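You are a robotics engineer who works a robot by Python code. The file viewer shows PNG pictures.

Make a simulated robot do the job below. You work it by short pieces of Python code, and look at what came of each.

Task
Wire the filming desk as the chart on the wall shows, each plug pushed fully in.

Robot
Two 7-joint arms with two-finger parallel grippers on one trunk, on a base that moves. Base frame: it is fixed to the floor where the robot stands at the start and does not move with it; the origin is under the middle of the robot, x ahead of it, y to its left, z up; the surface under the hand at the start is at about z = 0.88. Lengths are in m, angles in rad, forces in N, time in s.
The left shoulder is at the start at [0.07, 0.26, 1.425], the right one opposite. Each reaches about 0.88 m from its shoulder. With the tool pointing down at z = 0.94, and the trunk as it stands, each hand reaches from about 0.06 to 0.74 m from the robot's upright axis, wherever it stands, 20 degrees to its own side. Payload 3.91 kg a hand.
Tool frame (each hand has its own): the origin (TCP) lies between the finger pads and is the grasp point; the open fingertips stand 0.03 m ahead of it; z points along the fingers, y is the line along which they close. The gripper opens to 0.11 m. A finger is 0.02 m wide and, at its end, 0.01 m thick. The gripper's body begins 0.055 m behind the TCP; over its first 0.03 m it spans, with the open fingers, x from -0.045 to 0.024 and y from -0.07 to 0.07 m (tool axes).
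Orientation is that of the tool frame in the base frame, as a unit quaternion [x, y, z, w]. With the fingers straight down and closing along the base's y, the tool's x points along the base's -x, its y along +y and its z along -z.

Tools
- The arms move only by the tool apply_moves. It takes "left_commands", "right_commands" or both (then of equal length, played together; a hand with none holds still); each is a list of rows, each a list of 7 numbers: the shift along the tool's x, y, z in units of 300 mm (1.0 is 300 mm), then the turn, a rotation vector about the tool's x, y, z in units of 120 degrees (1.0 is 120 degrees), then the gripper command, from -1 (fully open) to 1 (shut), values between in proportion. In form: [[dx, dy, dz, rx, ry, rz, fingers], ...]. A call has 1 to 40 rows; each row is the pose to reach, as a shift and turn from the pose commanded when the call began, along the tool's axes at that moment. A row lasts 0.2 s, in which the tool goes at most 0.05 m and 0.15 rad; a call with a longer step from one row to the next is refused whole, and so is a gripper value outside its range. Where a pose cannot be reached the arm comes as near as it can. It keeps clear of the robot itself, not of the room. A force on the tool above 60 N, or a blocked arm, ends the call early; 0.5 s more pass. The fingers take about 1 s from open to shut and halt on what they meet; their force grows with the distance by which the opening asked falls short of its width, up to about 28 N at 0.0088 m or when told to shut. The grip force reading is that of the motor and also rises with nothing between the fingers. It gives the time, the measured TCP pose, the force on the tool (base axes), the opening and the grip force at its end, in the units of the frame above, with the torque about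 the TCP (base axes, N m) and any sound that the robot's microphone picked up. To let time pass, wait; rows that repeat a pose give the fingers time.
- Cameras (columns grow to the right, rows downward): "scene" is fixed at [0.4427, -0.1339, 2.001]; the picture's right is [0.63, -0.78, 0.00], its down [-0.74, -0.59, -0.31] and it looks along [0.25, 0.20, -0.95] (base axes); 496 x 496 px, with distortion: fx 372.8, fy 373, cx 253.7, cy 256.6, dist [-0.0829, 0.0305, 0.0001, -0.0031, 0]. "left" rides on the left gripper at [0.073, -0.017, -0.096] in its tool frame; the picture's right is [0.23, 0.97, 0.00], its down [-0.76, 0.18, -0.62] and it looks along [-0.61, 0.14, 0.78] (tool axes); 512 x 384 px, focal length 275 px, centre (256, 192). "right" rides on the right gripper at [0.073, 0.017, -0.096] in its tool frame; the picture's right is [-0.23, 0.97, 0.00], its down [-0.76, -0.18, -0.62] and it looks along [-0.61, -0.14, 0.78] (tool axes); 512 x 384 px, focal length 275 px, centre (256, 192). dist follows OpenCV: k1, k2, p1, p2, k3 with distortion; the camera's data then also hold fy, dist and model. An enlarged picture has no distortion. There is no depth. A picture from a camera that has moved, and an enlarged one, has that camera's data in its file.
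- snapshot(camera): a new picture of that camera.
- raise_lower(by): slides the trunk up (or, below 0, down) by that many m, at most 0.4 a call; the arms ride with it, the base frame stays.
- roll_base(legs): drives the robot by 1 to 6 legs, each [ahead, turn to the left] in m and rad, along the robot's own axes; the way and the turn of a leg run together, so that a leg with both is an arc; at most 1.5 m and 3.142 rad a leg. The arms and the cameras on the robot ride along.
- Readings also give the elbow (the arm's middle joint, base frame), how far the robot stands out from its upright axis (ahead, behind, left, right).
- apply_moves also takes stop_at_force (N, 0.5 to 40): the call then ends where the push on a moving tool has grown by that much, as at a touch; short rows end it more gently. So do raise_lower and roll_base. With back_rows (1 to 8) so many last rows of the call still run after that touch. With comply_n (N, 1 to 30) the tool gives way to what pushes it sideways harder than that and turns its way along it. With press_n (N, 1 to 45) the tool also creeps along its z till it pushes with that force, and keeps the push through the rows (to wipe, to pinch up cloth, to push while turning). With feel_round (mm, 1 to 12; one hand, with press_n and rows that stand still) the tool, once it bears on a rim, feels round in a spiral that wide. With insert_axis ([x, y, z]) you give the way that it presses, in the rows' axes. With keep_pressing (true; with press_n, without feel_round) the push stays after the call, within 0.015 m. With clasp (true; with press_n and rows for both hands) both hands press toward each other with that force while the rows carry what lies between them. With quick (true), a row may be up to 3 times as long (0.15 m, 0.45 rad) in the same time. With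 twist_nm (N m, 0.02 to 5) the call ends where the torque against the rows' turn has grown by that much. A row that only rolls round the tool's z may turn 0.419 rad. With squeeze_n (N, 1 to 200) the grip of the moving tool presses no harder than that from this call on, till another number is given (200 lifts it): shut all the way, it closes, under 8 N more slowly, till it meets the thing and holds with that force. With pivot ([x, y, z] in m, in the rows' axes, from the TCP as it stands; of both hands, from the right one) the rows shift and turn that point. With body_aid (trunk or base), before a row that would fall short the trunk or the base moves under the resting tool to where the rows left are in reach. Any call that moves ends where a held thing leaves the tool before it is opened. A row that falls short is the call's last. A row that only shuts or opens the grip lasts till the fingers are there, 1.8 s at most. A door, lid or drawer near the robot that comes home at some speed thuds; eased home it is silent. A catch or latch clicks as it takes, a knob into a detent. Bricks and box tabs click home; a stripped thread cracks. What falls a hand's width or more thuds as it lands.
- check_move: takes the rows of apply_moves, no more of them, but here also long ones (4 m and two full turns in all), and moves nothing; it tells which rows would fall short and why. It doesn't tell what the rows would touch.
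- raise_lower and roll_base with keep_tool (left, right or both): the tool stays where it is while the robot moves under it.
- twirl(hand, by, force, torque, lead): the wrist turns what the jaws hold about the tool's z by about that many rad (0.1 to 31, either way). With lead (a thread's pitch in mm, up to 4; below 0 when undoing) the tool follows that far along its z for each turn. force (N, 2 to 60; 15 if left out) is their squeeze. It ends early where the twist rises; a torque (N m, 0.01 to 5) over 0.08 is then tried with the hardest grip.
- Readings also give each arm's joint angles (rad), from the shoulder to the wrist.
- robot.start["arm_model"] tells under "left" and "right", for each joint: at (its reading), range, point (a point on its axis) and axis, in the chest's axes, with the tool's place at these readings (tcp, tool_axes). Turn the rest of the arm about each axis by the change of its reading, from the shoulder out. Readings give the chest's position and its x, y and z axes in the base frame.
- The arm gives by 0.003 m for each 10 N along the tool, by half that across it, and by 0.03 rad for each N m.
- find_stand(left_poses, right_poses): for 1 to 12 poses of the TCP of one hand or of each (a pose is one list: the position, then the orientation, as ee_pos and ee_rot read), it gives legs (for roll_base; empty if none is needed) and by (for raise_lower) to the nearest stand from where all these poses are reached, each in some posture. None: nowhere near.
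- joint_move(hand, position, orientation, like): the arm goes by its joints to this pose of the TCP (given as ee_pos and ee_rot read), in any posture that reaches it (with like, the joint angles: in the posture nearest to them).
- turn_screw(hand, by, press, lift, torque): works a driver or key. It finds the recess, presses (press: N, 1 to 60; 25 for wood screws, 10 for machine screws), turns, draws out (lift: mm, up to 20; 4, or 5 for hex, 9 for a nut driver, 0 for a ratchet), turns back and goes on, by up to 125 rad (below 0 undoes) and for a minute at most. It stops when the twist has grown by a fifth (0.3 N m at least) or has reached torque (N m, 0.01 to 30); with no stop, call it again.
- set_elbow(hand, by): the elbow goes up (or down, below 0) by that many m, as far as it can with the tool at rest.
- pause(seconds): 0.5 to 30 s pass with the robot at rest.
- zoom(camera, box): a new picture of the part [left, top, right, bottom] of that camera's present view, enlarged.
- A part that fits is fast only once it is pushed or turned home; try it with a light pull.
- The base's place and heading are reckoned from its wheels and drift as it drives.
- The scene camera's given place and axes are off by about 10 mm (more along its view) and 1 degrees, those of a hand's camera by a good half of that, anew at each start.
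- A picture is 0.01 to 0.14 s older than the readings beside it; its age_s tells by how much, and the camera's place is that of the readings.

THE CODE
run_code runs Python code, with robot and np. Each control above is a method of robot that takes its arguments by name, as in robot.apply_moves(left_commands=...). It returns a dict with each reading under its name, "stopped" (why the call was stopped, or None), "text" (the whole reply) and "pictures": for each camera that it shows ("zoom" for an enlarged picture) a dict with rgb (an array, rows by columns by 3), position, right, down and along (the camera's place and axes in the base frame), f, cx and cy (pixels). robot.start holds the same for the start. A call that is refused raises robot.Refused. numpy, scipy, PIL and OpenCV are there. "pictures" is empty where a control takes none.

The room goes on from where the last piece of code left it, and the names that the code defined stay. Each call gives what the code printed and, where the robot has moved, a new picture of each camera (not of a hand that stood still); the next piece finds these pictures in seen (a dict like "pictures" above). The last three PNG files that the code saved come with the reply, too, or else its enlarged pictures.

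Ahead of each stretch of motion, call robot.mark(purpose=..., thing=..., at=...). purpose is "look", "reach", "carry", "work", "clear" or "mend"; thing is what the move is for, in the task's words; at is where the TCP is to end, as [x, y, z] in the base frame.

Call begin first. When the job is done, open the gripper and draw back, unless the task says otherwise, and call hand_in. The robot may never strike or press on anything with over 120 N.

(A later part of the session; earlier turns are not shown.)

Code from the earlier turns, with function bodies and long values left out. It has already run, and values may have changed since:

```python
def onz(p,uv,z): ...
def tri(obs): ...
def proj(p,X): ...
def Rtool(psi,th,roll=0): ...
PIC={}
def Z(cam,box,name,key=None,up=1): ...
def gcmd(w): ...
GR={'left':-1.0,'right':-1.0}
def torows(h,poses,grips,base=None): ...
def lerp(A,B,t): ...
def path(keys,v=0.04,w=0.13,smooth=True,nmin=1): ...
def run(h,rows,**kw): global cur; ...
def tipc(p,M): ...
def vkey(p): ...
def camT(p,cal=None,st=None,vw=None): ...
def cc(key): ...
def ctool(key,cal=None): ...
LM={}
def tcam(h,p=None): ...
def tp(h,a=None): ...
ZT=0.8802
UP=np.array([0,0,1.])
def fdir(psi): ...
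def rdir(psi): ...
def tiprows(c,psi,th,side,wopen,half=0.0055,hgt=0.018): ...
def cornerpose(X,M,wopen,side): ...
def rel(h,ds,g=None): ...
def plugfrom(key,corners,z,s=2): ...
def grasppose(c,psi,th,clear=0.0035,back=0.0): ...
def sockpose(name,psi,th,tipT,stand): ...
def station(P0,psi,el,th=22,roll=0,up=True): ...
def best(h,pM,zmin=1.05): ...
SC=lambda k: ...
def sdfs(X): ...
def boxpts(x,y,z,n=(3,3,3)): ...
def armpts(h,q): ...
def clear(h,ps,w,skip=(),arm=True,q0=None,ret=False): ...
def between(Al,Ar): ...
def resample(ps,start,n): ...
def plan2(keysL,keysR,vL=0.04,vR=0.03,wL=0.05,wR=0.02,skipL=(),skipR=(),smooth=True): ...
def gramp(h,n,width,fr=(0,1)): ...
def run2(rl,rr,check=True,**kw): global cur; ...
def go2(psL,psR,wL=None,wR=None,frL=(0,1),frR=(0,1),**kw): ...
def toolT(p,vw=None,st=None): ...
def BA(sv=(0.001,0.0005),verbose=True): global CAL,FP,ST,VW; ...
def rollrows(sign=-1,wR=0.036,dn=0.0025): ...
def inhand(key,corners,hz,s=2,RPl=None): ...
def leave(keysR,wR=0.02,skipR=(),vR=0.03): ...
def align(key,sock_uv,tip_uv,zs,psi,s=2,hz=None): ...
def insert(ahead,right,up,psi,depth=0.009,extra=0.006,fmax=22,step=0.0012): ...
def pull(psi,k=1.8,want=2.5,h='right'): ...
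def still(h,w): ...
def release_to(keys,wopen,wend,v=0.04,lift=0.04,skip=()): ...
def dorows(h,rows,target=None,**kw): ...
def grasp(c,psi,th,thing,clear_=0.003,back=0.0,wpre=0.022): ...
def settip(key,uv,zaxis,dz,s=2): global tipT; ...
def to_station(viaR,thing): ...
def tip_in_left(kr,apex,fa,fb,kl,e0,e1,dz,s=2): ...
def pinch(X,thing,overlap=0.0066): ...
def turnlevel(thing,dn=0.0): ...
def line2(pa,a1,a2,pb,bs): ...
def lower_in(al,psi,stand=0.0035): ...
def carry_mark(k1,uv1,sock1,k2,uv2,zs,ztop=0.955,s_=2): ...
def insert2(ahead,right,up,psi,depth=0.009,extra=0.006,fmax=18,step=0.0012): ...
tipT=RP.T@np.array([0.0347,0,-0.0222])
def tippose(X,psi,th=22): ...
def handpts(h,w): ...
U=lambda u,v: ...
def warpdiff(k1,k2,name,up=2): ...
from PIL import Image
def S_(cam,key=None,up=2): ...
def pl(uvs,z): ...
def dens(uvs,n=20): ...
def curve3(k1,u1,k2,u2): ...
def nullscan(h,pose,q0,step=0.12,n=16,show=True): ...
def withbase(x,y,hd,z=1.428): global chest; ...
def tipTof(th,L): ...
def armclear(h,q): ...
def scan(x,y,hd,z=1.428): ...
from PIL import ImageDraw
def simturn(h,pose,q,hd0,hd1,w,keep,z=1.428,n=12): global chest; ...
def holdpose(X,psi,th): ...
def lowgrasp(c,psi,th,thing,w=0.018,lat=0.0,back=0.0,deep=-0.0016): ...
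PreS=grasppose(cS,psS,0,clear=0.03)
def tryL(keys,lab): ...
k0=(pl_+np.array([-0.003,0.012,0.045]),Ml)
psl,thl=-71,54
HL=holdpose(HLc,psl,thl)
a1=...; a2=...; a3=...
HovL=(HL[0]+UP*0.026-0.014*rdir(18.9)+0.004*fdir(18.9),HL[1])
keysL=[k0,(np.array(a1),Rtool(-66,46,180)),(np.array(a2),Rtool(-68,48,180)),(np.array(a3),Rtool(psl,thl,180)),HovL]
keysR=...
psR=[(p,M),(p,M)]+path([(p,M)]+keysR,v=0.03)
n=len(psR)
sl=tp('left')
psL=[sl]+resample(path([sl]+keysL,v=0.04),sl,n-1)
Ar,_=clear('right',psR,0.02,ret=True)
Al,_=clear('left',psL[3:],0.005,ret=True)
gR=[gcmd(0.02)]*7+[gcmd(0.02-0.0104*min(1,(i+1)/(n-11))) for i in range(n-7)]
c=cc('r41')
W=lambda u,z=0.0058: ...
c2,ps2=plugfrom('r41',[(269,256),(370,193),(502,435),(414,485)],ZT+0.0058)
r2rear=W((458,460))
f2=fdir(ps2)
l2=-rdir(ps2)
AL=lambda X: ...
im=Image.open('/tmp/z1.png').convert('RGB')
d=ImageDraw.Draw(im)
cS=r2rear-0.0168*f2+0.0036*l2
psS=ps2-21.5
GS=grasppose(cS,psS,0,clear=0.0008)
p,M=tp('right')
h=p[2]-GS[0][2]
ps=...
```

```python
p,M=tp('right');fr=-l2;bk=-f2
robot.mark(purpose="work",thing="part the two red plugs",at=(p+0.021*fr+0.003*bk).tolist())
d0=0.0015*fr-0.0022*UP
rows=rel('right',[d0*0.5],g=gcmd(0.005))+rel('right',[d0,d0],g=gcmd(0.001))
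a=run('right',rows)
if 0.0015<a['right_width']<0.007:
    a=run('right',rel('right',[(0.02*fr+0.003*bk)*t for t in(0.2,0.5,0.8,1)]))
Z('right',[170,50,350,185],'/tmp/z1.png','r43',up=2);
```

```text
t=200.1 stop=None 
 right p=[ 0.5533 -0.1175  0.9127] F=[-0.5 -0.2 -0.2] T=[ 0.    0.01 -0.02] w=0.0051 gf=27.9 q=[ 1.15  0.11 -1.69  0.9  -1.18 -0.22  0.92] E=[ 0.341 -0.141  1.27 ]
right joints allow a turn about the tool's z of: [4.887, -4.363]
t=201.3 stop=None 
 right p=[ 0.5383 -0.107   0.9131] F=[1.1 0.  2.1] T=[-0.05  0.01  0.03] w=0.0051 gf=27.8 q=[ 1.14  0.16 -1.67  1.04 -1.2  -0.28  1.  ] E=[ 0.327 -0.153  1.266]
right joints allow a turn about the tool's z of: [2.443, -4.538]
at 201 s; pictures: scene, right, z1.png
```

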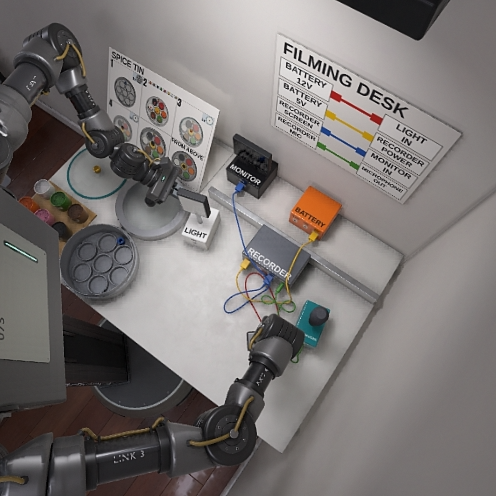

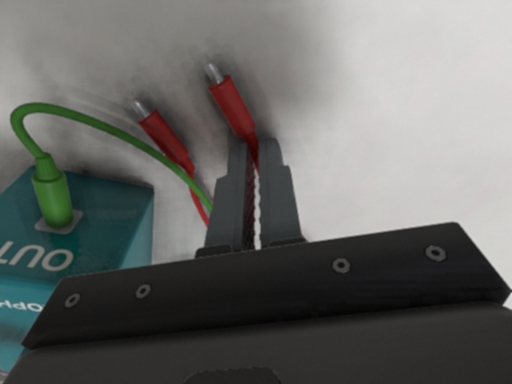

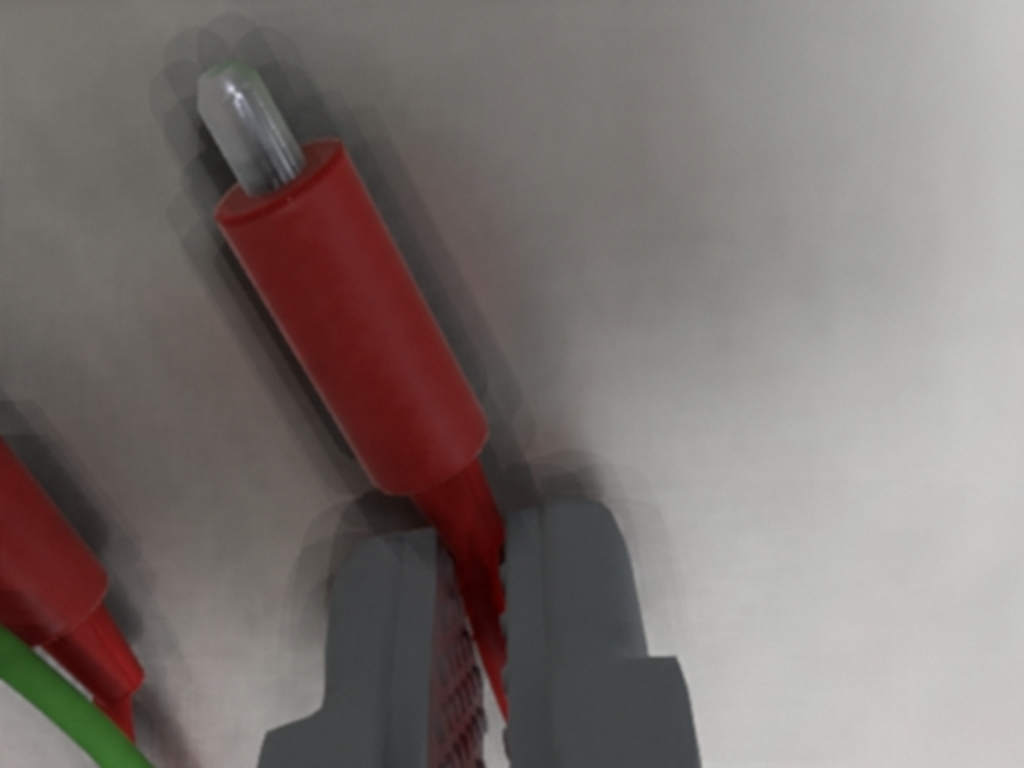

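```python
c2,ps2=plugfrom('r43',[(215,215),(341,141),(489,431),(382,491)],ZT+0.0058)
th=23;G=grasppose(c2,ps2,th,clear=0.0);Pre=(G[0]+UP*0.016,G[1])
p,M=tp('right')
ps=[(p,M)]+path([(p,M),(p+UP*0.012+0.004*fdir(ps2),lerp((p,M),Pre,0.3)[1]),Pre],v=0.02)
clear('right',ps+[G],0.02,skip=('table',))
robot.mark(purpose="reach",thing="red plug",at=G[0].tolist())
a=dorows('right',torows('right',ps,[gcmd(0.014)]+[gcmd(0.02)]*(len(ps)-1)),Pre)
Z('right',[180,70,340,190],'/tmp/z1.png','r44',up=2);
```

```text
centre [ 0.5172 -0.1333  0.886 ] len 0.027647097824084456 wid 0.012082045844227377 psi -125.11948691909018
right clear mm: mic 17(r6,p129) neck 52(r0,p56) caps 55(r6,p179) stem 61(r0,p57) rec 98(r6,p56) | ikerr 0.0001 q [ 1.16 -0.11 -1.91  0.71 -1.38 -0.33  0.85] E [ 0.384 -0.076  1.272]
t=207.0 stop=None 
 right p=[ 0.524  -0.1222  0.9283] F=[-0.2  1.1 -0.5] T=[ 0.03 -0.01 -0.03] w=0.0200 gf=0.1 q=[ 1.24 -0.09 -2.02  0.86 -1.38 -0.23  0.98] E=[ 0.388 -0.089  1.29 ]
right joints allow a turn about the tool's z of: [2.094, -4.189]
 err mm [-0.5265  0.2891  0.1043] rot [-0.0051 -0.0008  0.0009]
at 207 s; pictures: scene, right, z1.png
```

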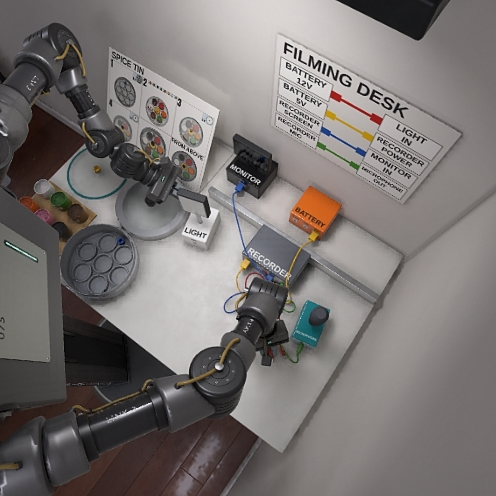

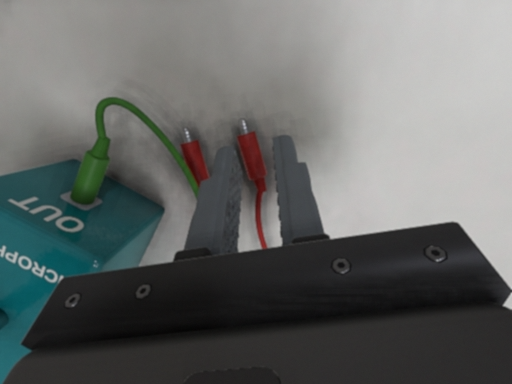

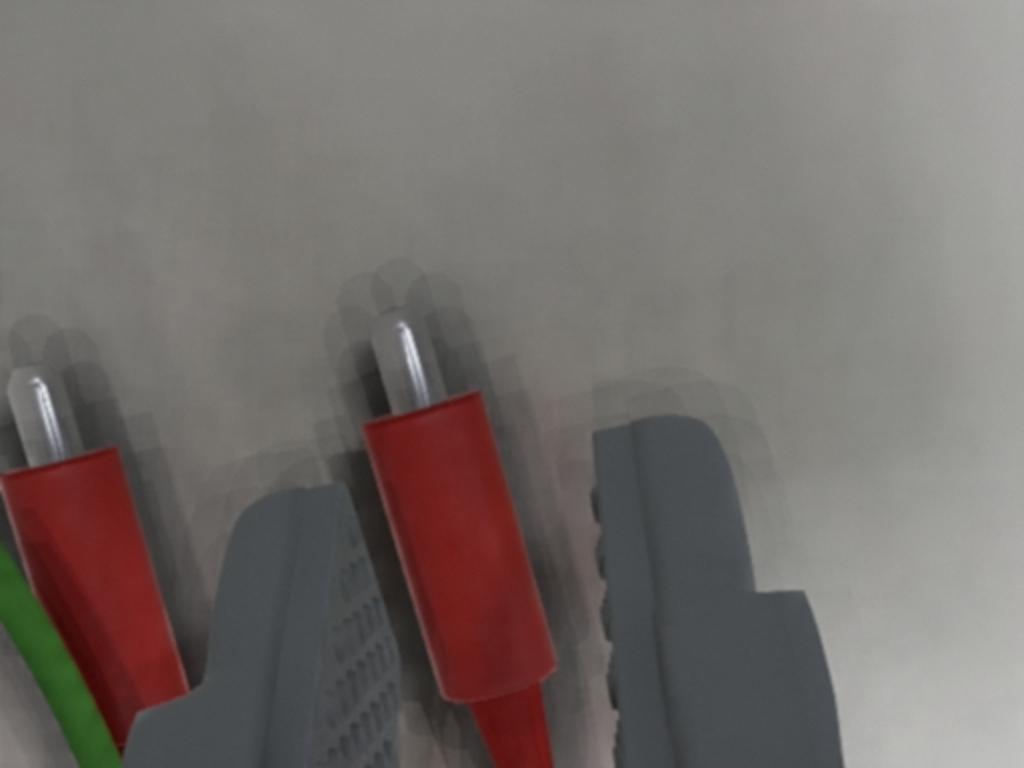

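```python
c2,ps2=plugfrom('r44',[(363,426),(481,392),(557,667),(445,698)],ZT+0.0058)
c1,ps1=plugfrom('r44',[(-2,476),(118,448),(193,716),(78,744)],ZT+0.0058);print('lateral',(c1-c2)@rdir(ps2))
a,G=lowgrasp(c2,ps2,23,'red plug',w=0.0165,deep=-0.0012)
p,M=tp('right');print('height over nominal contact mm',1000*(p[2]-G[0][2]))
if abs(p[2]-G[0][2])<0.002:
    a=run('right',rel('right',[UP*0],g=1.0))
Z('right',[190,70,340,183],'/tmp/z1.png','r45',up=2);
```

```text
centre [ 0.5204 -0.1357  0.886 ] len 0.02720649002109227 wid 0.011629178910063865 psi -120.7805508675626
centre [ 0.5491 -0.1583  0.886 ] len 0.02724732680150335 wid 0.012372182119964664 psi -123.8607426229004
lateral -0.036188512060038355
t=208.8 stop=None 
 right p=[ 0.5277 -0.125   0.9125] F=[-0.7 -1.   3.1] T=[-0.05  0.    0.  ] w=0.0171 gf=0.1 q=[ 1.21 -0.11 -2.05  0.81 -1.32 -0.23  0.88] E=[ 0.391 -0.082  1.285]
right joints allow a turn about the tool's z of: [2.443, -4.189]
 err mm [0.6295 0.7565 0.4355] rot [ 0.0057 -0.0018 -0.0004]
height over nominal contact mm 0.4354966804613891
t=209.6 stop=None 
 right p=[ 0.5271 -0.1243  0.912 ] F=[ 0.3 -0.9  3. ] T=[-0.07 -0.01  0.02] w=0.0106 gf=27.9 q=[ 1.21 -0.11 -2.05  0.81 -1.31 -0.24  0.88] E=[ 0.388 -0.08   1.281]
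right joints allow a turn about the tool's z of: [2.443, -4.189]
at 210 s; pictures: scene, right, z1.png
```

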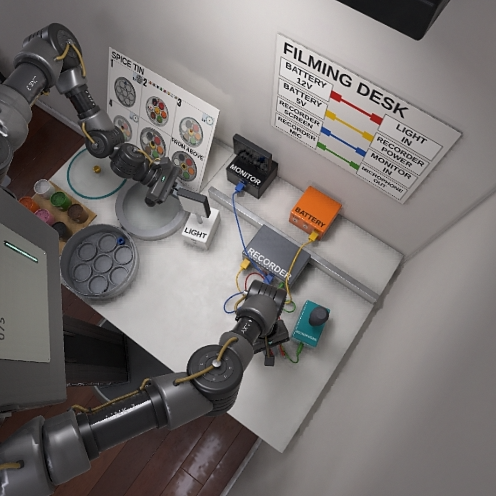

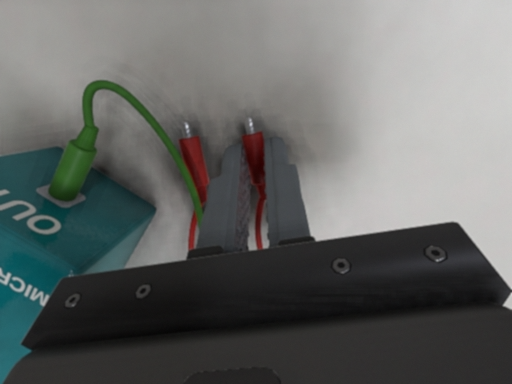

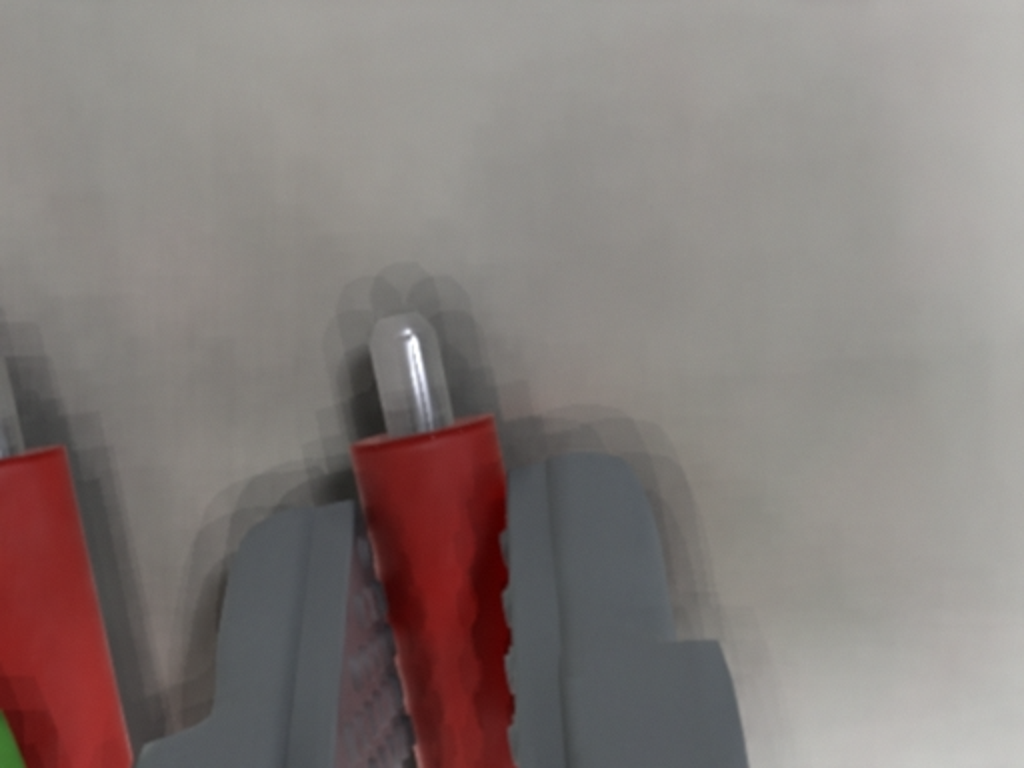

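```python
settip('r45',(399,314),ZT+0.0058,0.0)
c=cc('s_left');cor=[onz(c,np.array(u)/2,0.954) for u in[(481,163),(756,428),(620,292)]];print(np.round(cor,4),np.degrees(np.arctan2(*(cor[2]-(cor[0]+cor[1])/2)[1::-1])),(cor[0]-cor[1])@fdir(18.9),(cor[0]-cor[1])@rdir(18.9))
print('socket est',(cor[0]+cor[1])/2-0.056*fdir(18.9))
LM['LIGHT']=np.array([0.6371,0.2504,0.9207]);psL_=18.9;th=23
K0=sockpose('LIGHT',psL_,th,tipT,0.021);p,M=tp('right')
keysR=[(p+np.array([-0.008,0.004,0.035]),M),(np.array([0.49,-0.04,0.955]),Rtool(-80,th,180)),(np.array([0.485,0.09,0.955]),Rtool(-30,th,180)),(np.array([0.535,0.2,0.952]),Rtool(12,th,180)),K0]
HLc=cor[2]+0.037*fdir(18.9)-0.016*rdir(18.9);HLc[2]=0.955;HL=holdpose(HLc,-71,54)
psL,psR=plan2([(HL[0]+UP*0.001,HL[1])],keysR,vL=0.045,vR=0.035,wL=0.005,wR=0.0106);print(len(psL))
Ar,_=clear('right',psR+[sockpose('LIGHT',psL_,th,tipT,-0.01)],0.0106,ret=True,skip=('table',));Al,_=clear('left',[HL],0.005,ret=True);between(Al,Ar[-1:])
```

```text
tip in plug frame [ 0.0338 -0.0001 -0.0259] tilt 22.778054158388432
[[0.7574 0.2497 0.954 ]
 [0.63   0.2885 0.954 ]
 [0.6926 0.268  0.954 ]] -133.9970626709956 0.10795767383297952 0.0780020760726238
socket est [0.6407 0.251  0.954 ]
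right clear mm: table 17(r0,p31) mic 31(r0,p111) light 34(r21,p5) head 47(r21,p164) caps 63(r0,p146) | ikerr 0.0000 q [ 1.3  -0.38 -2.2   1.45 -0.72 -0.48 -0.84] E [0.434 0.003 1.319]
left clear mm: light 1(r21,p1) pole 20(r21,p35) head 20(r3,p54) lid 55(r21,p40) rail 67(r21,p3) | ikerr 0.0000 q [ 0.8   1.19 -2.03  2.03  0.55 -0.35 -2.17] E [0.721 0.673 1.304]
between arms mm [357. 355. 343. 331. 321. 313. 305. 296. 286. 274. 266. 260. 251. 237. 218. 200. 184. 169. 156. 139. 108.  93.]
22
right clear mm: light 3(r22,p5) head 16(r22,p164) mic 31(r0,p111) pole 46(r22,p164) caps 63(r0,p146) | ikerr 0.0000 q [ 1.2  -0.38 -2.06  1.3  -0.8  -0.47 -1.01] E [0.426 0.012 1.293]
left clear mm: light -0(r0,p1) pole 20(r0,p35) head 24(r0,p53) lid 54(r0,p40) rail 67(r0,p3) | ikerr 0.0000 q [ 0.8   1.19 -2.03  2.02  0.56 -0.35 -2.16] E [0.721 0.672 1.303]
between arms mm [65.]
at 210 s; pictures: none, as the robot has not moved
```

```python
K0=sockpose('LIGHT',psL_,th,tipT,0.019);keysR[-1]=K0
psL,psR=plan2([(HL[0]+UP*0.001,HL[1])],keysR,vL=0.045,vR=0.035,wL=0.005,wR=0.0106)
robot.mark(purpose="carry",thing="red plug to LIGHT IN",at=K0[0].tolist())
a=go2(psL,psR)
if a and not a['stopped']:
    robot.mark(purpose="work",thing="steady the light",at=HL[0].tolist())
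    a=run('left',rel('left',[np.zeros(3)]*6),press_n=15,keep_pressing=True,insert_axis=list(map(float,tp('left')[1].T@-UP)))
Z('right',[160,10,340,145],'/tmp/z1.png','r46',up=2);Z('scene',[205,245,335,375],'/tmp/z3.png','sc46',up=2);
```

```text
right clear mm: table 17(r0,p31) mic 31(r0,p111) light 32(r21,p5) head 45(r21,p164) caps 63(r0,p146) | ikerr 0.0000 q [ 1.29 -0.38 -2.19  1.45 -0.72 -0.48 -0.85] E [0.433 0.004 1.317]
left clear mm: light 1(r21,p1) pole 20(r21,p35) head 20(r3,p54) lid 55(r21,p40) rail 67(r21,p3) | ikerr 0.0000 q [ 0.8   1.19 -2.03  2.03  0.55 -0.35 -2.17] E [0.721 0.673 1.304]
between arms mm [357. 355. 343. 331. 321. 312. 305. 296. 286. 274. 265. 260. 251. 236. 217. 199. 183. 169. 156. 137. 107.  92.]
t=214.5 stop=None 
 left p=[0.7131 0.3166 0.9816] F=[ 0.2  0.2 -0.6] T=[-0.04 -0.03 -0.01] w=0.0046 gf=0.1 q=[ 0.8   1.18 -2.02  2.03  0.55 -0.36 -2.17] E=[0.722 0.675 1.302]
 right p=[0.5867 0.2327 0.9457] F=[-0.4 -0.5  0. ] T=[-0.02  0.03 -0.02] w=0.0106 gf=28.3 q=[ 1.15 -0.29 -1.98  1.43 -0.87 -0.6  -1.03] E=[ 0.412 -0.016  1.272]
left joints allow a turn about the tool's z of: [0.873, -5.236] |right joints allow a turn about the tool's z of: [2.618, -2.094] chest z 1.4272
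left err mm [-1.2071 -1.7889  0.5601] rot [ 0.0014 -0.0004  0.004 ]
right err mm [-0.5548 -0.0459 -1.1109] rot [ 0.0024  0.0031 -0.0005]
t=216.1 stop=None 
 left p=[0.7147 0.3172 0.9803] F=[-0.1 -0.6 14.3] T=[-0.24 -0.09  0.  ] w=0.0046 gf=0.1 q=[ 0.79  1.18 -2.01  2.02  0.57 -0.34 -2.17] E=[0.718 0.672 1.295]
left joints allow a turn about the tool's z of: [0.873, -5.236]
at 216 s; pictures: scene, right, left, z1.png, z3.png
```

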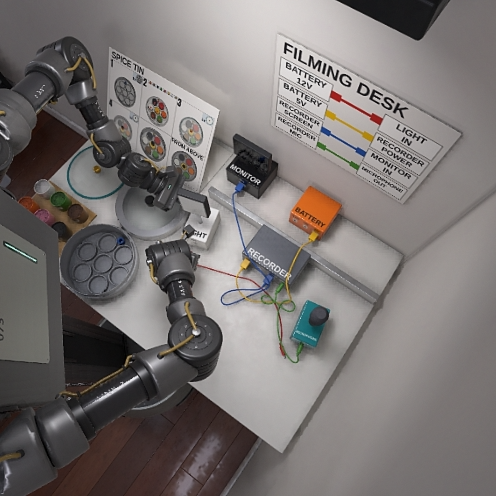

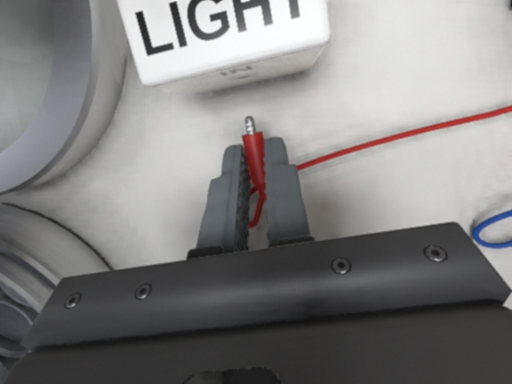

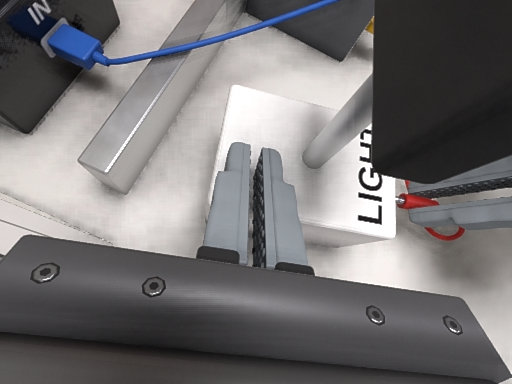

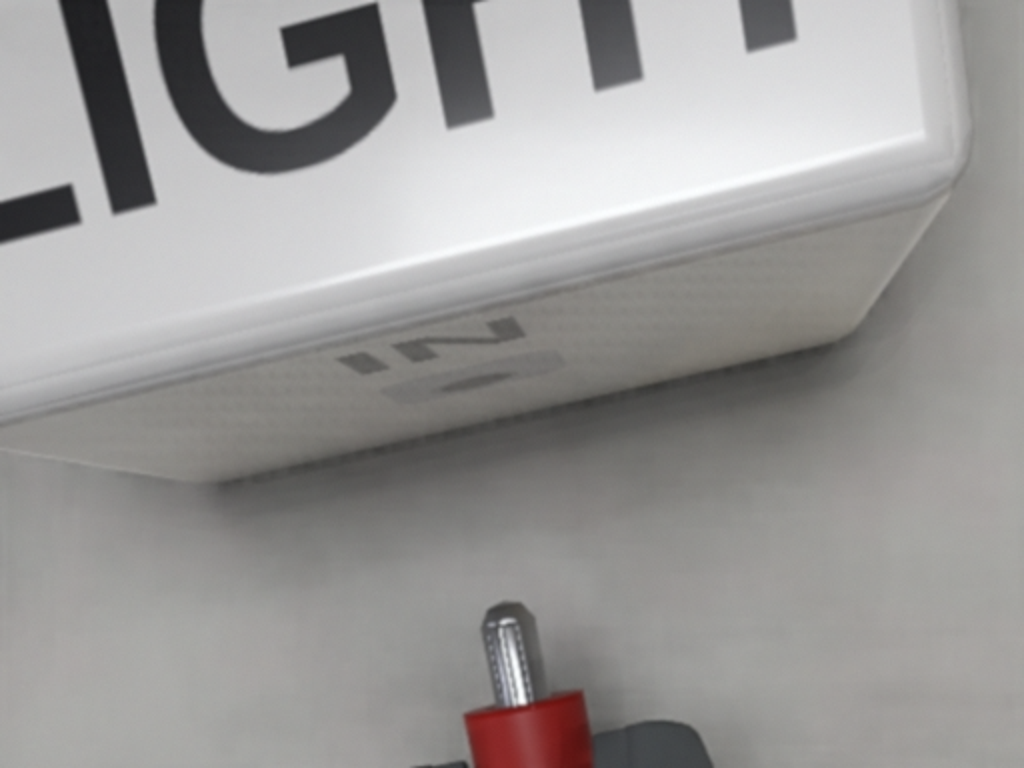

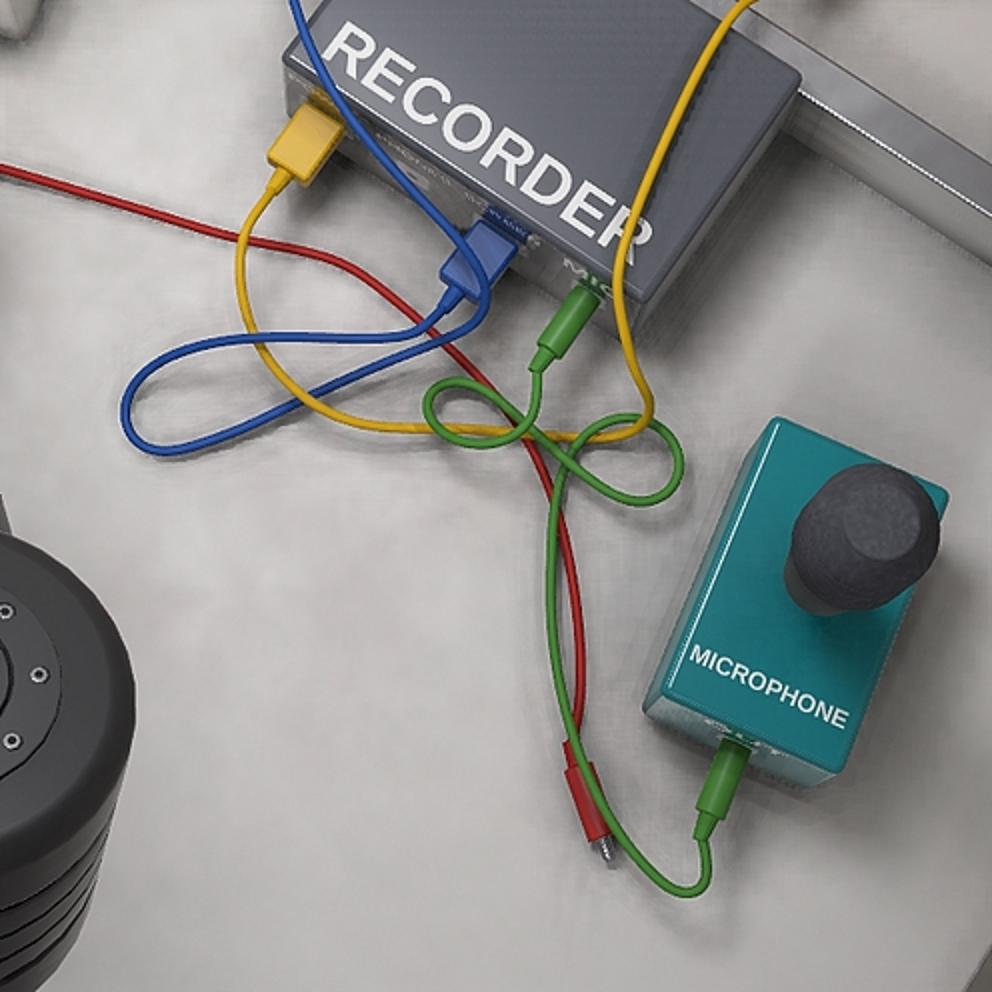

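```python
al=align('r46',(477,380),(506,602),0.9207,18.9)
c=cc('r46');A_=onz(c,np.array((114,214))/2,0.955);B_=onz(c,np.array((796,39))/2,0.955);print('heading',np.degrees(np.arctan2(*(A_-B_)[1::-1]))-90)
Z('left',[350,165,450,240],'/tmp/z2.png','l46',up=2);
```

```text
socket [0.6367 0.249  0.9207] tip [0.618  0.2443 0.9194] model tip [0.6178 0.2446 0.9194] | ahead 0.0193 right 0.0016 up(cam) 0.0013 up(avg) 0.0010
 axis [0.9462 0.3231 0.0163] roll 0.00018118652978922994
heading 18.76456925617272
at 216 s; pictures: z2.png
```

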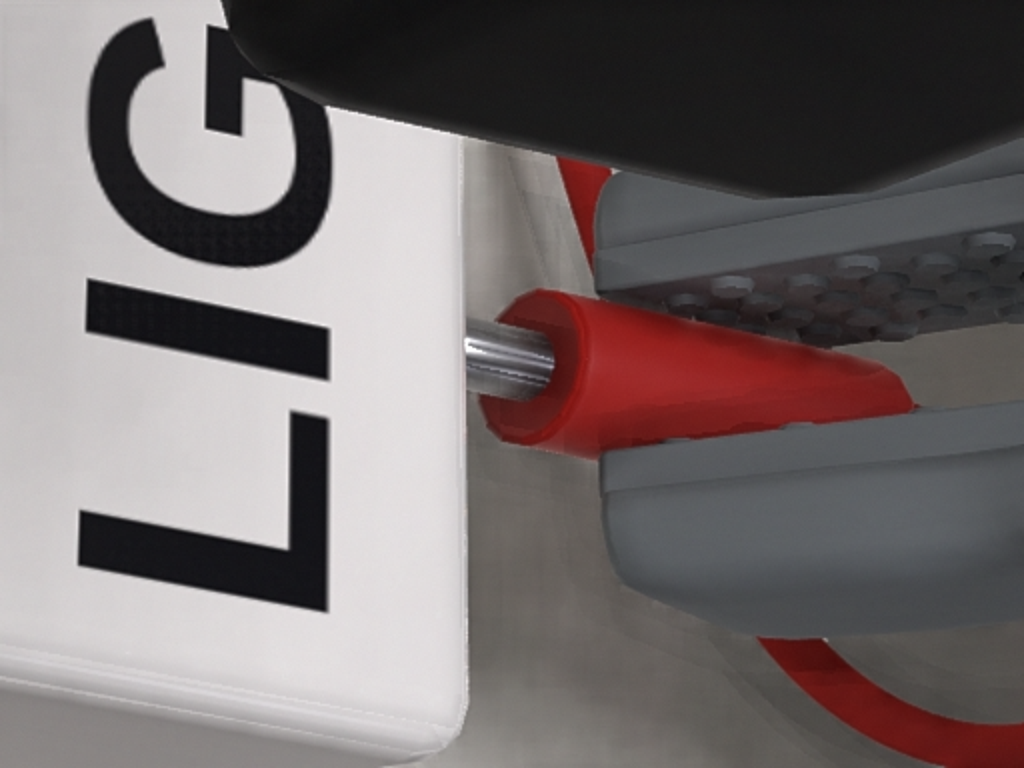

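```python
Fc=tri([(cc('r46'),np.array((524,703))/2),(cc('l46'),np.array((531,367))/2)]);I1=tri([(cc('r46'),np.array((114,214))/2),(cc('l46'),np.array((330,381))/2)]);I2=tri([(cc('r46'),np.array((156,204))/2),(cc('l46'),np.array((330,328))/2)])
upT=(I1[0][2]+I2[0][2])/2-0.0343-Fc[0][2];print(Fc,I1,I2,upT)
up_=(upT+0.0011)/2 if abs(upT-0.0011)<0.003 else None
if up_ is not None:
    p,M=tp('right')
    robot.mark(purpose="work",thing="red plug into LIGHT IN",at=(p+fdir(18.8)*0.029).tolist())
    a=insert(al[0],al[1],up_,18.8,depth=0.0095,extra=0.007,fmax=16,step=0.0015)
    print(a['left_contact_force'],a['left_ee_pos'])
    Z('right',[170,50,340,178],'/tmp/z1.png','r47',up=2);
```

```text
(array([0.6099, 0.2409, 0.9197]), array([0.0011, 0.0011])) (array([0.6421, 0.27  , 0.9542]), array([0.0009, 0.0009])) (array([0.6431, 0.2671, 0.9543]), array([0.001, 0.001])) 0.00025749232813299106
t=219.9 stop=None 
 right p=[0.6137 0.2423 0.9452] F=[-12.8  -4.3  -0.1] T=[-0.12  0.31 -0.01] w=0.0106 gf=28.1 q=[ 1.11 -0.34 -1.92  1.26 -0.89 -0.54 -1.14] E=[0.415 0.01  1.265]
right joints allow a turn about the tool's z of: [1.745, -1.92] |heard: snap
rows 17 travel past face 0.0101 right 0.0012 up 0.0001
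[0.3, -0.1, 12.9] [0.7121, 0.3145, 0.9798]
at 220 s; pictures: scene, right, z1.png
```

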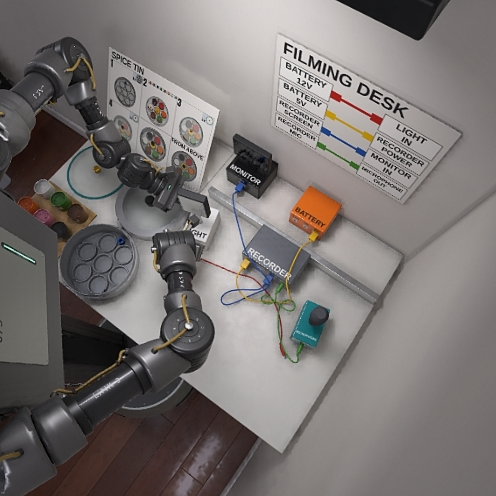

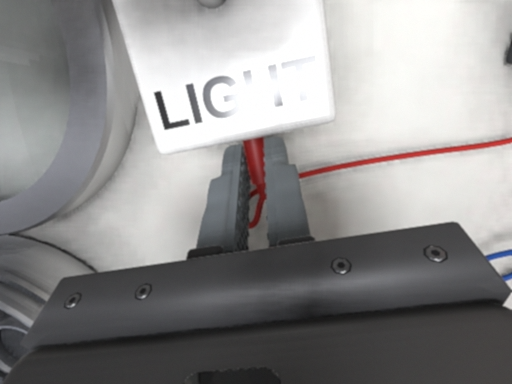

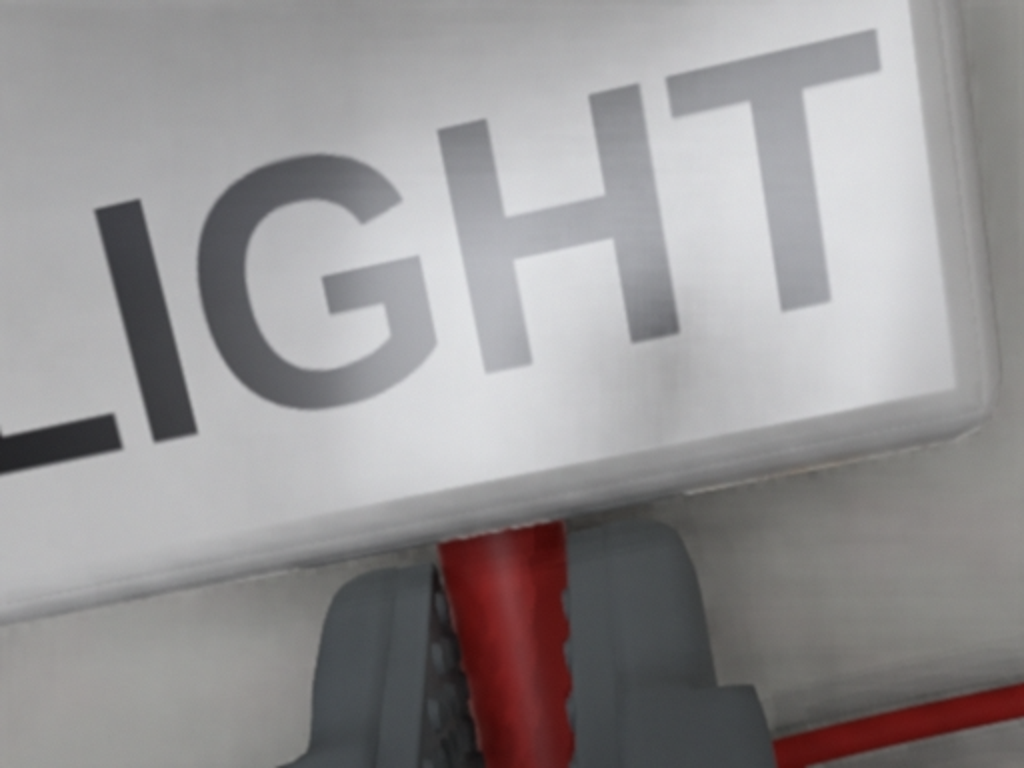

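```python
a=pull(18.8,k=2.0,want=2.5)
Z('right',[170,50,340,178],'/tmp/z1.png','r48',up=2)
Z('scene',[185,230,335,380],'/tmp/z2.png','sc48',up=2)
Z('scene',[255,310,315,370],'/tmp/z3.png','sc49',up=2);
```

```text
t=221.0 stop=None 
 right p=[0.6134 0.2423 0.9449] F=[ 1.8  0.2 -0.6] T=[-0.06  0.03 -0.04] w=0.0106 gf=27.7 q=[ 1.11 -0.33 -1.92  1.28 -0.87 -0.56 -1.14] E=[0.414 0.004 1.263]
right joints allow a turn about the tool's z of: [1.92, -2.094]
commanded back 0.0080 moved -0.0013 pull 1.8 N
at 221 s; pictures: scene, z1.png, z2.png, z3.png
```

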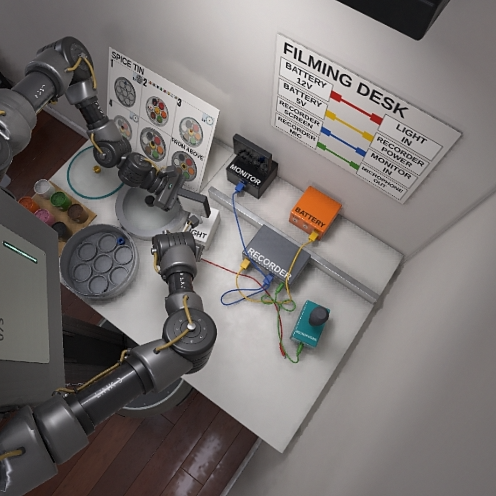

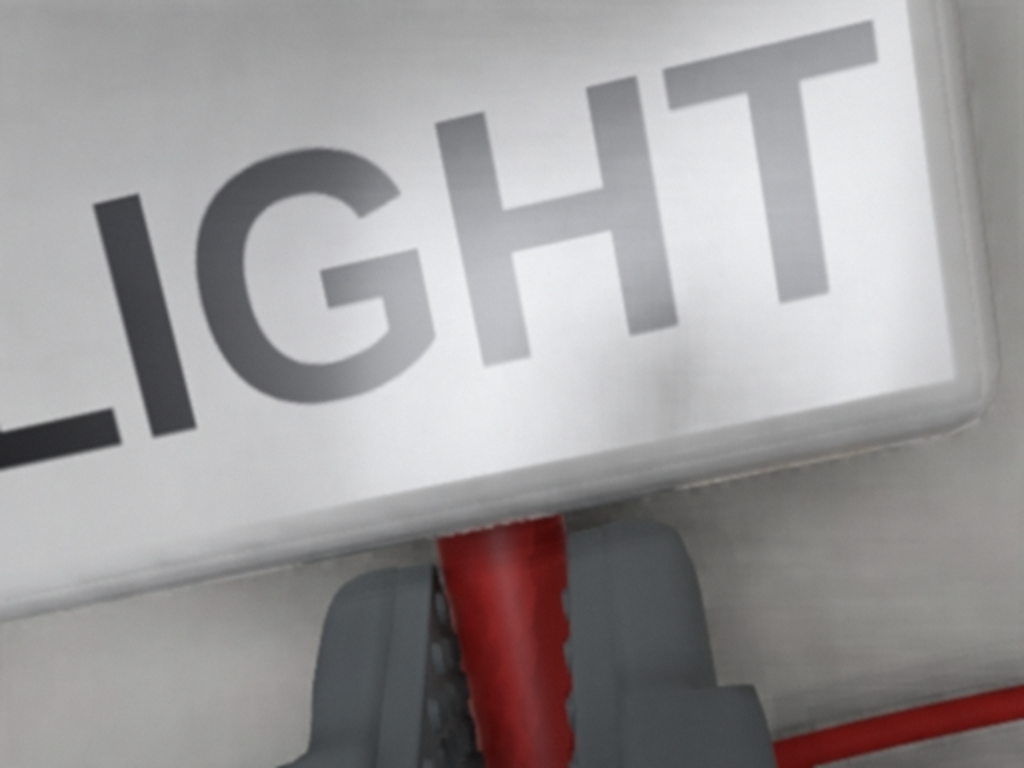

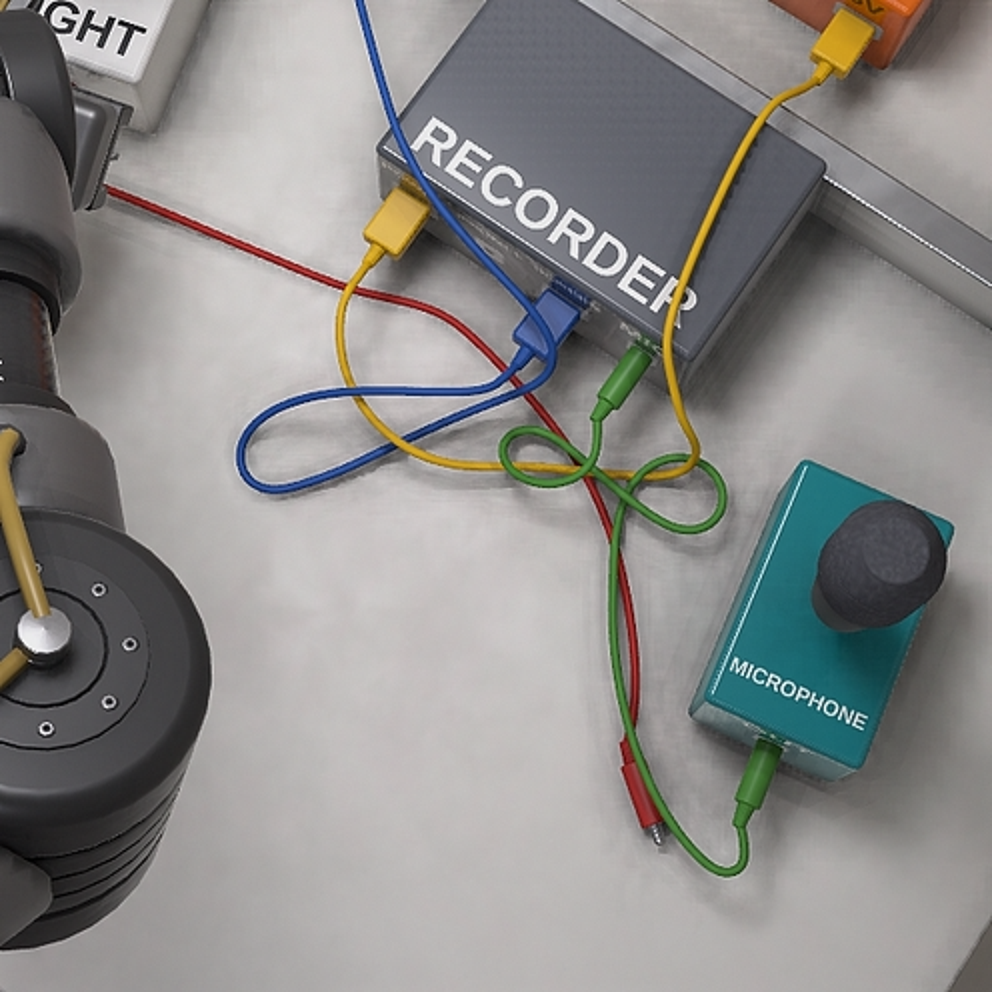

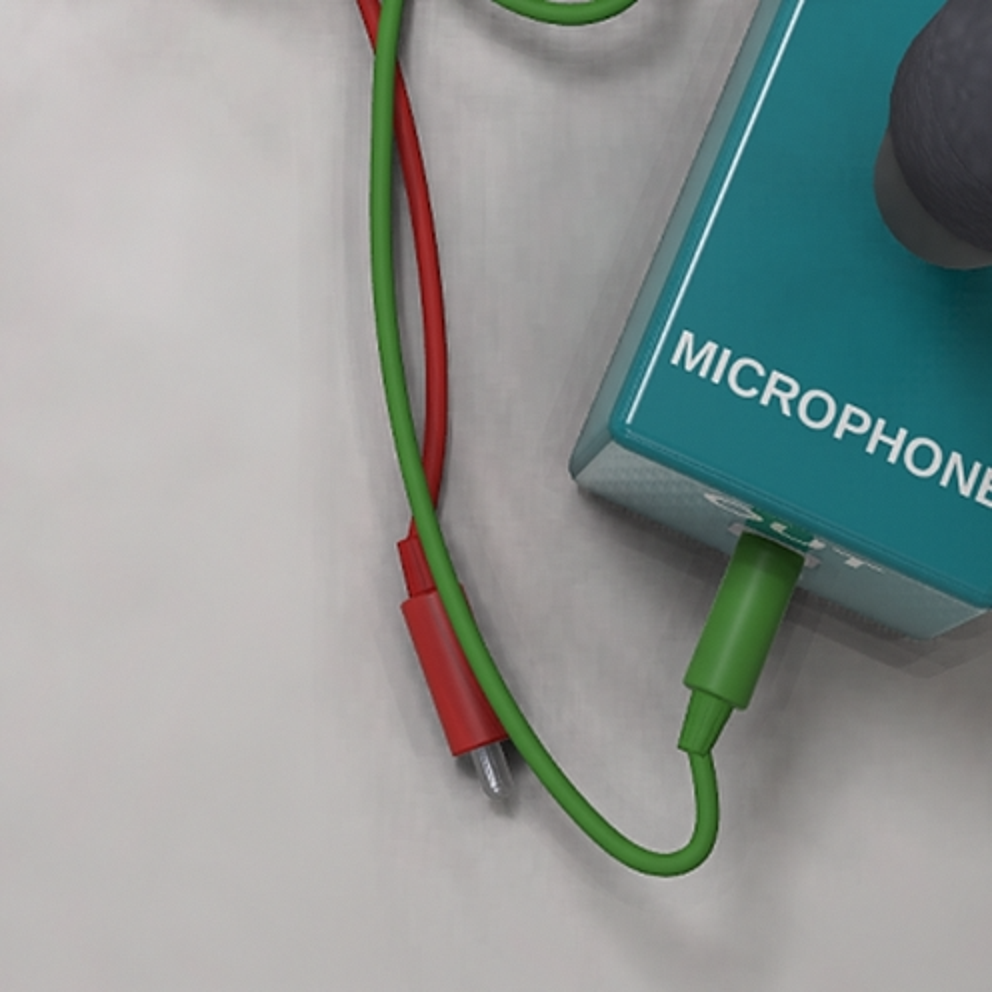

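```python
c1s,ps1=plugfrom('sc49',[(511,738),(453,755),(402,607),(460,589)],ZT+0.0058)
c1=np.array([0.5491,-0.1583,ZT+0.0058]);f1=fdir(ps1);l1=-rdir(ps1)
c=cc('r44');full=PIC['r44']
p_=dict(full)
# full right view of r44, rebuilt from the zoom's data
s_=full['f']/275.;PIC['r44f']=dict(full,f=275.,cx=256.,cy=192.)
Gs=curve3('r44f',[(2*196,2*190),(2*186,2*168),(2*170,2*146),(2*150,2*122),(2*130,2*106),(2*112,2*101),(2*100,2*108)],'sc49',[(400,430),(425,520),(455,605),(490,685),(535,760),(585,820),(630,855),(670,866),(700,850),(708,800),(700,755)])
print(np.round(1000*np.c_[(Gs-c1s)@f1,(Gs-c1s)@l1,Gs[:,2]-ZT],1))
for th in(0,5,8,12):
    G=grasppose(c1,ps1,th,clear=0)
    print(th);clear('right',path([tp('right'),(G[0]+0.035*f1+UP*0.08,G[1])])[-1:]+[G],0.015,skip=('table',),arm=False)
```

```text
centre [ 0.5526 -0.153   0.886 ] len 0.026758748865697003 wid 0.010668843007715105 psi -123.09171445735197
(392, 380) [ 0.561  -0.1466  0.8885] res 0.0003 [457. 609.]
(372, 336) [ 0.5536 -0.1602  0.8907] res 0.0000 [494. 692.]
(340, 292) [ 0.5479 -0.1748  0.896 ] res 0.0002 [545. 772.]
(300, 244) [ 0.5461 -0.1925  0.8937] res 0.0001 [619. 846.]
(260, 212) [ 0.5466 -0.2024  0.9004] res 0.0047 [670. 866.]
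(224, 202) [ 0.5439 -0.2013  0.9214] res 0.0063 [670. 866.]
(200, 216) [ 0.5443 -0.1994  0.9325] res 0.0028 [670. 866.]
[[-9.9  3.5  8.3]
 [ 5.5  4.7 10.5]
 [20.9  8.  15.8]
 [36.7 16.2 13.5]
 [44.7 21.9 20.2]
 [45.2 19.  41.2]
 [43.5 18.4 52.3]]
0
right clear mm: mic 10(r1,p57) neck 22(r1,p56) caps 31(r0,p56) stem 31(r1,p56) wall 59(r0,p164) | ikerr 0.0000 q [ 1.11 -0.33 -1.92  1.28 -0.87 -0.56 -1.14] E 
5
right clear mm: mic 7(r1,p57) neck 22(r1,p74) caps 24(r0,p56) stem 31(r1,p74) wall 70(r0,p164) | ikerr 0.0000 q [ 1.11 -0.33 -1.92  1.28 -0.87 -0.56 -1.14] E 
8
right clear mm: mic 4(r1,p57) caps 21(r0,p56) neck 22(r1,p74) stem 31(r1,p74) wall 76(r0,p164) | ikerr 0.0000 q [ 1.11 -0.33 -1.92  1.28 -0.87 -0.56 -1.14] E 
12
right clear mm: mic 3(r1,p57) caps 18(r0,p56) neck 22(r1,p92) stem 31(r1,p75) wall 85(r0,p164) | ikerr 0.0000 q [ 1.11 -0.33 -1.92  1.28 -0.87 -0.56 -1.14] E
at 221 s; pictures: none, as the robot has not moved
```

```python
ps1=-123.5;f1=fdir(ps1);l1=-rdir(ps1);th=2
Land=grasppose(c1+0.036*f1-0.012*l1,ps1,th,clear=0.012)
p,M=tp('right');pl_,Ml=tp('left')
keysR=[(p-M[:,2]*0.03+UP*0.02,M),(np.array([0.555,0.13,1.02]),Rtool(-15,15,180)),(np.array([0.525,-0.07,1.01]),Rtool(-85,6,180)),(Land[0]+UP*0.055+np.array([0,0.012,0]),Rtool(-120,th,180)),Land]
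keysL=[(pl_+np.array([-0.006,0.025,0.022]),Ml),(np.array([0.685,0.41,1.07]),Ml)]
psR=[(p,M),(p,M)]+path([(p,M)]+keysR,v=0.04);n=len(psR)
sl=tp('left');psL=[sl]+resample(path([sl]+keysL,v=0.015),sl,11);psL+=[psL[-1]]*(n-len(psL))
Ar,q=clear('right',psR,0.02,ret=True);Al,_=clear('left',psL[2:],0.005,ret=True);between([Al[0]]*2+Al,Ar)
clear('right',path([Land,grasppose(c1,ps1,th,clear=0)]),0.016,q0=q,skip=('table',))
gR=[gcmd(0.02)]*7+[gcmd(0.02-0.004*min(1,(i+1)/(n-11))) for i in range(n-7)]
robot.mark(purpose="reach",thing="last red plug",at=grasppose(c1,ps1,th,clear=0)[0].tolist())
a=run2(torows('left',psL,[GR['left']]*n),torows('right',psR,gR))
print(1000*(tp('right')[0]-Land[0]))
Z('right',[130,70,350,235],'/tmp/z1.png','r50',up=2);Z('scene',[165,185,265,285],'/tmp/z3.png','sc50',up=2);
```

```text
right clear mm: light 5(r0,p7) table 12(r24,p1) head 18(r0,p164) mic 21(r24,p57) caps 41(r23,p56) | ikerr 0.0001 q [ 1.16  0.22 -1.63  0.91 -1.22 -0.25  0.55] E [ 0.308 -0.173  1.277]
left clear mm: light 13(r0,p3) head 21(r2,p55) pole 26(r0,p35) lid 59(r0,p29) rail 75(r0,p3) | ikerr 0.0001 q [ 0.78  1.55 -2.06  2.31  0.55 -0.22 -2.3 ] E [0.67  0.765 1.395]
between arms mm [ 76.  76.  75.  89. 112. 139. 168. 194. 217. 242. 264. 280. 294. 311. 329. 350. 372. 396. 422. 449. 476. 496. 508. 518. 522.]
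right clear mm: mic 9(r1,p57) neck 22(r1,p56) stem 31(r1,p57) caps 32(r1,p168) wall 81(r0,p164) | ikerr 0.0001 q [ 1.15  0.09 -1.66  0.73 -1.19 -0.22  0.51] E [ 0.341 -0.136  1.271]
t=226.9 stop=None 
 left p=[0.6846 0.4098 1.0648] F=[ 0.9  0.2 -0.6] T=[0.02 0.01 0.04] w=0.0046 gf=0.0 q=[ 0.77  1.55 -2.04  2.31  0.53 -0.24 -2.29] E=[0.669 0.762 1.392]
 right p=[ 0.5221 -0.18    0.9227] F=[ 0.4  0.7 -0.4] T=[0.02 0.01 0.01] w=0.0166 gf=0.0 q=[ 1.25  0.21 -1.88  0.99 -1.11 -0.09  0.7 ] E=[ 0.321 -0.179  1.302]
left joints allow a turn about the tool's z of: [0.698, -5.236] |right joints allow a turn about the tool's z of: [5.76, -4.014] chest z 1.4271
[ 2.3506 -0.07    0.1497]
at 227 s; pictures: scene, right, left, z1.png, z3.png
```

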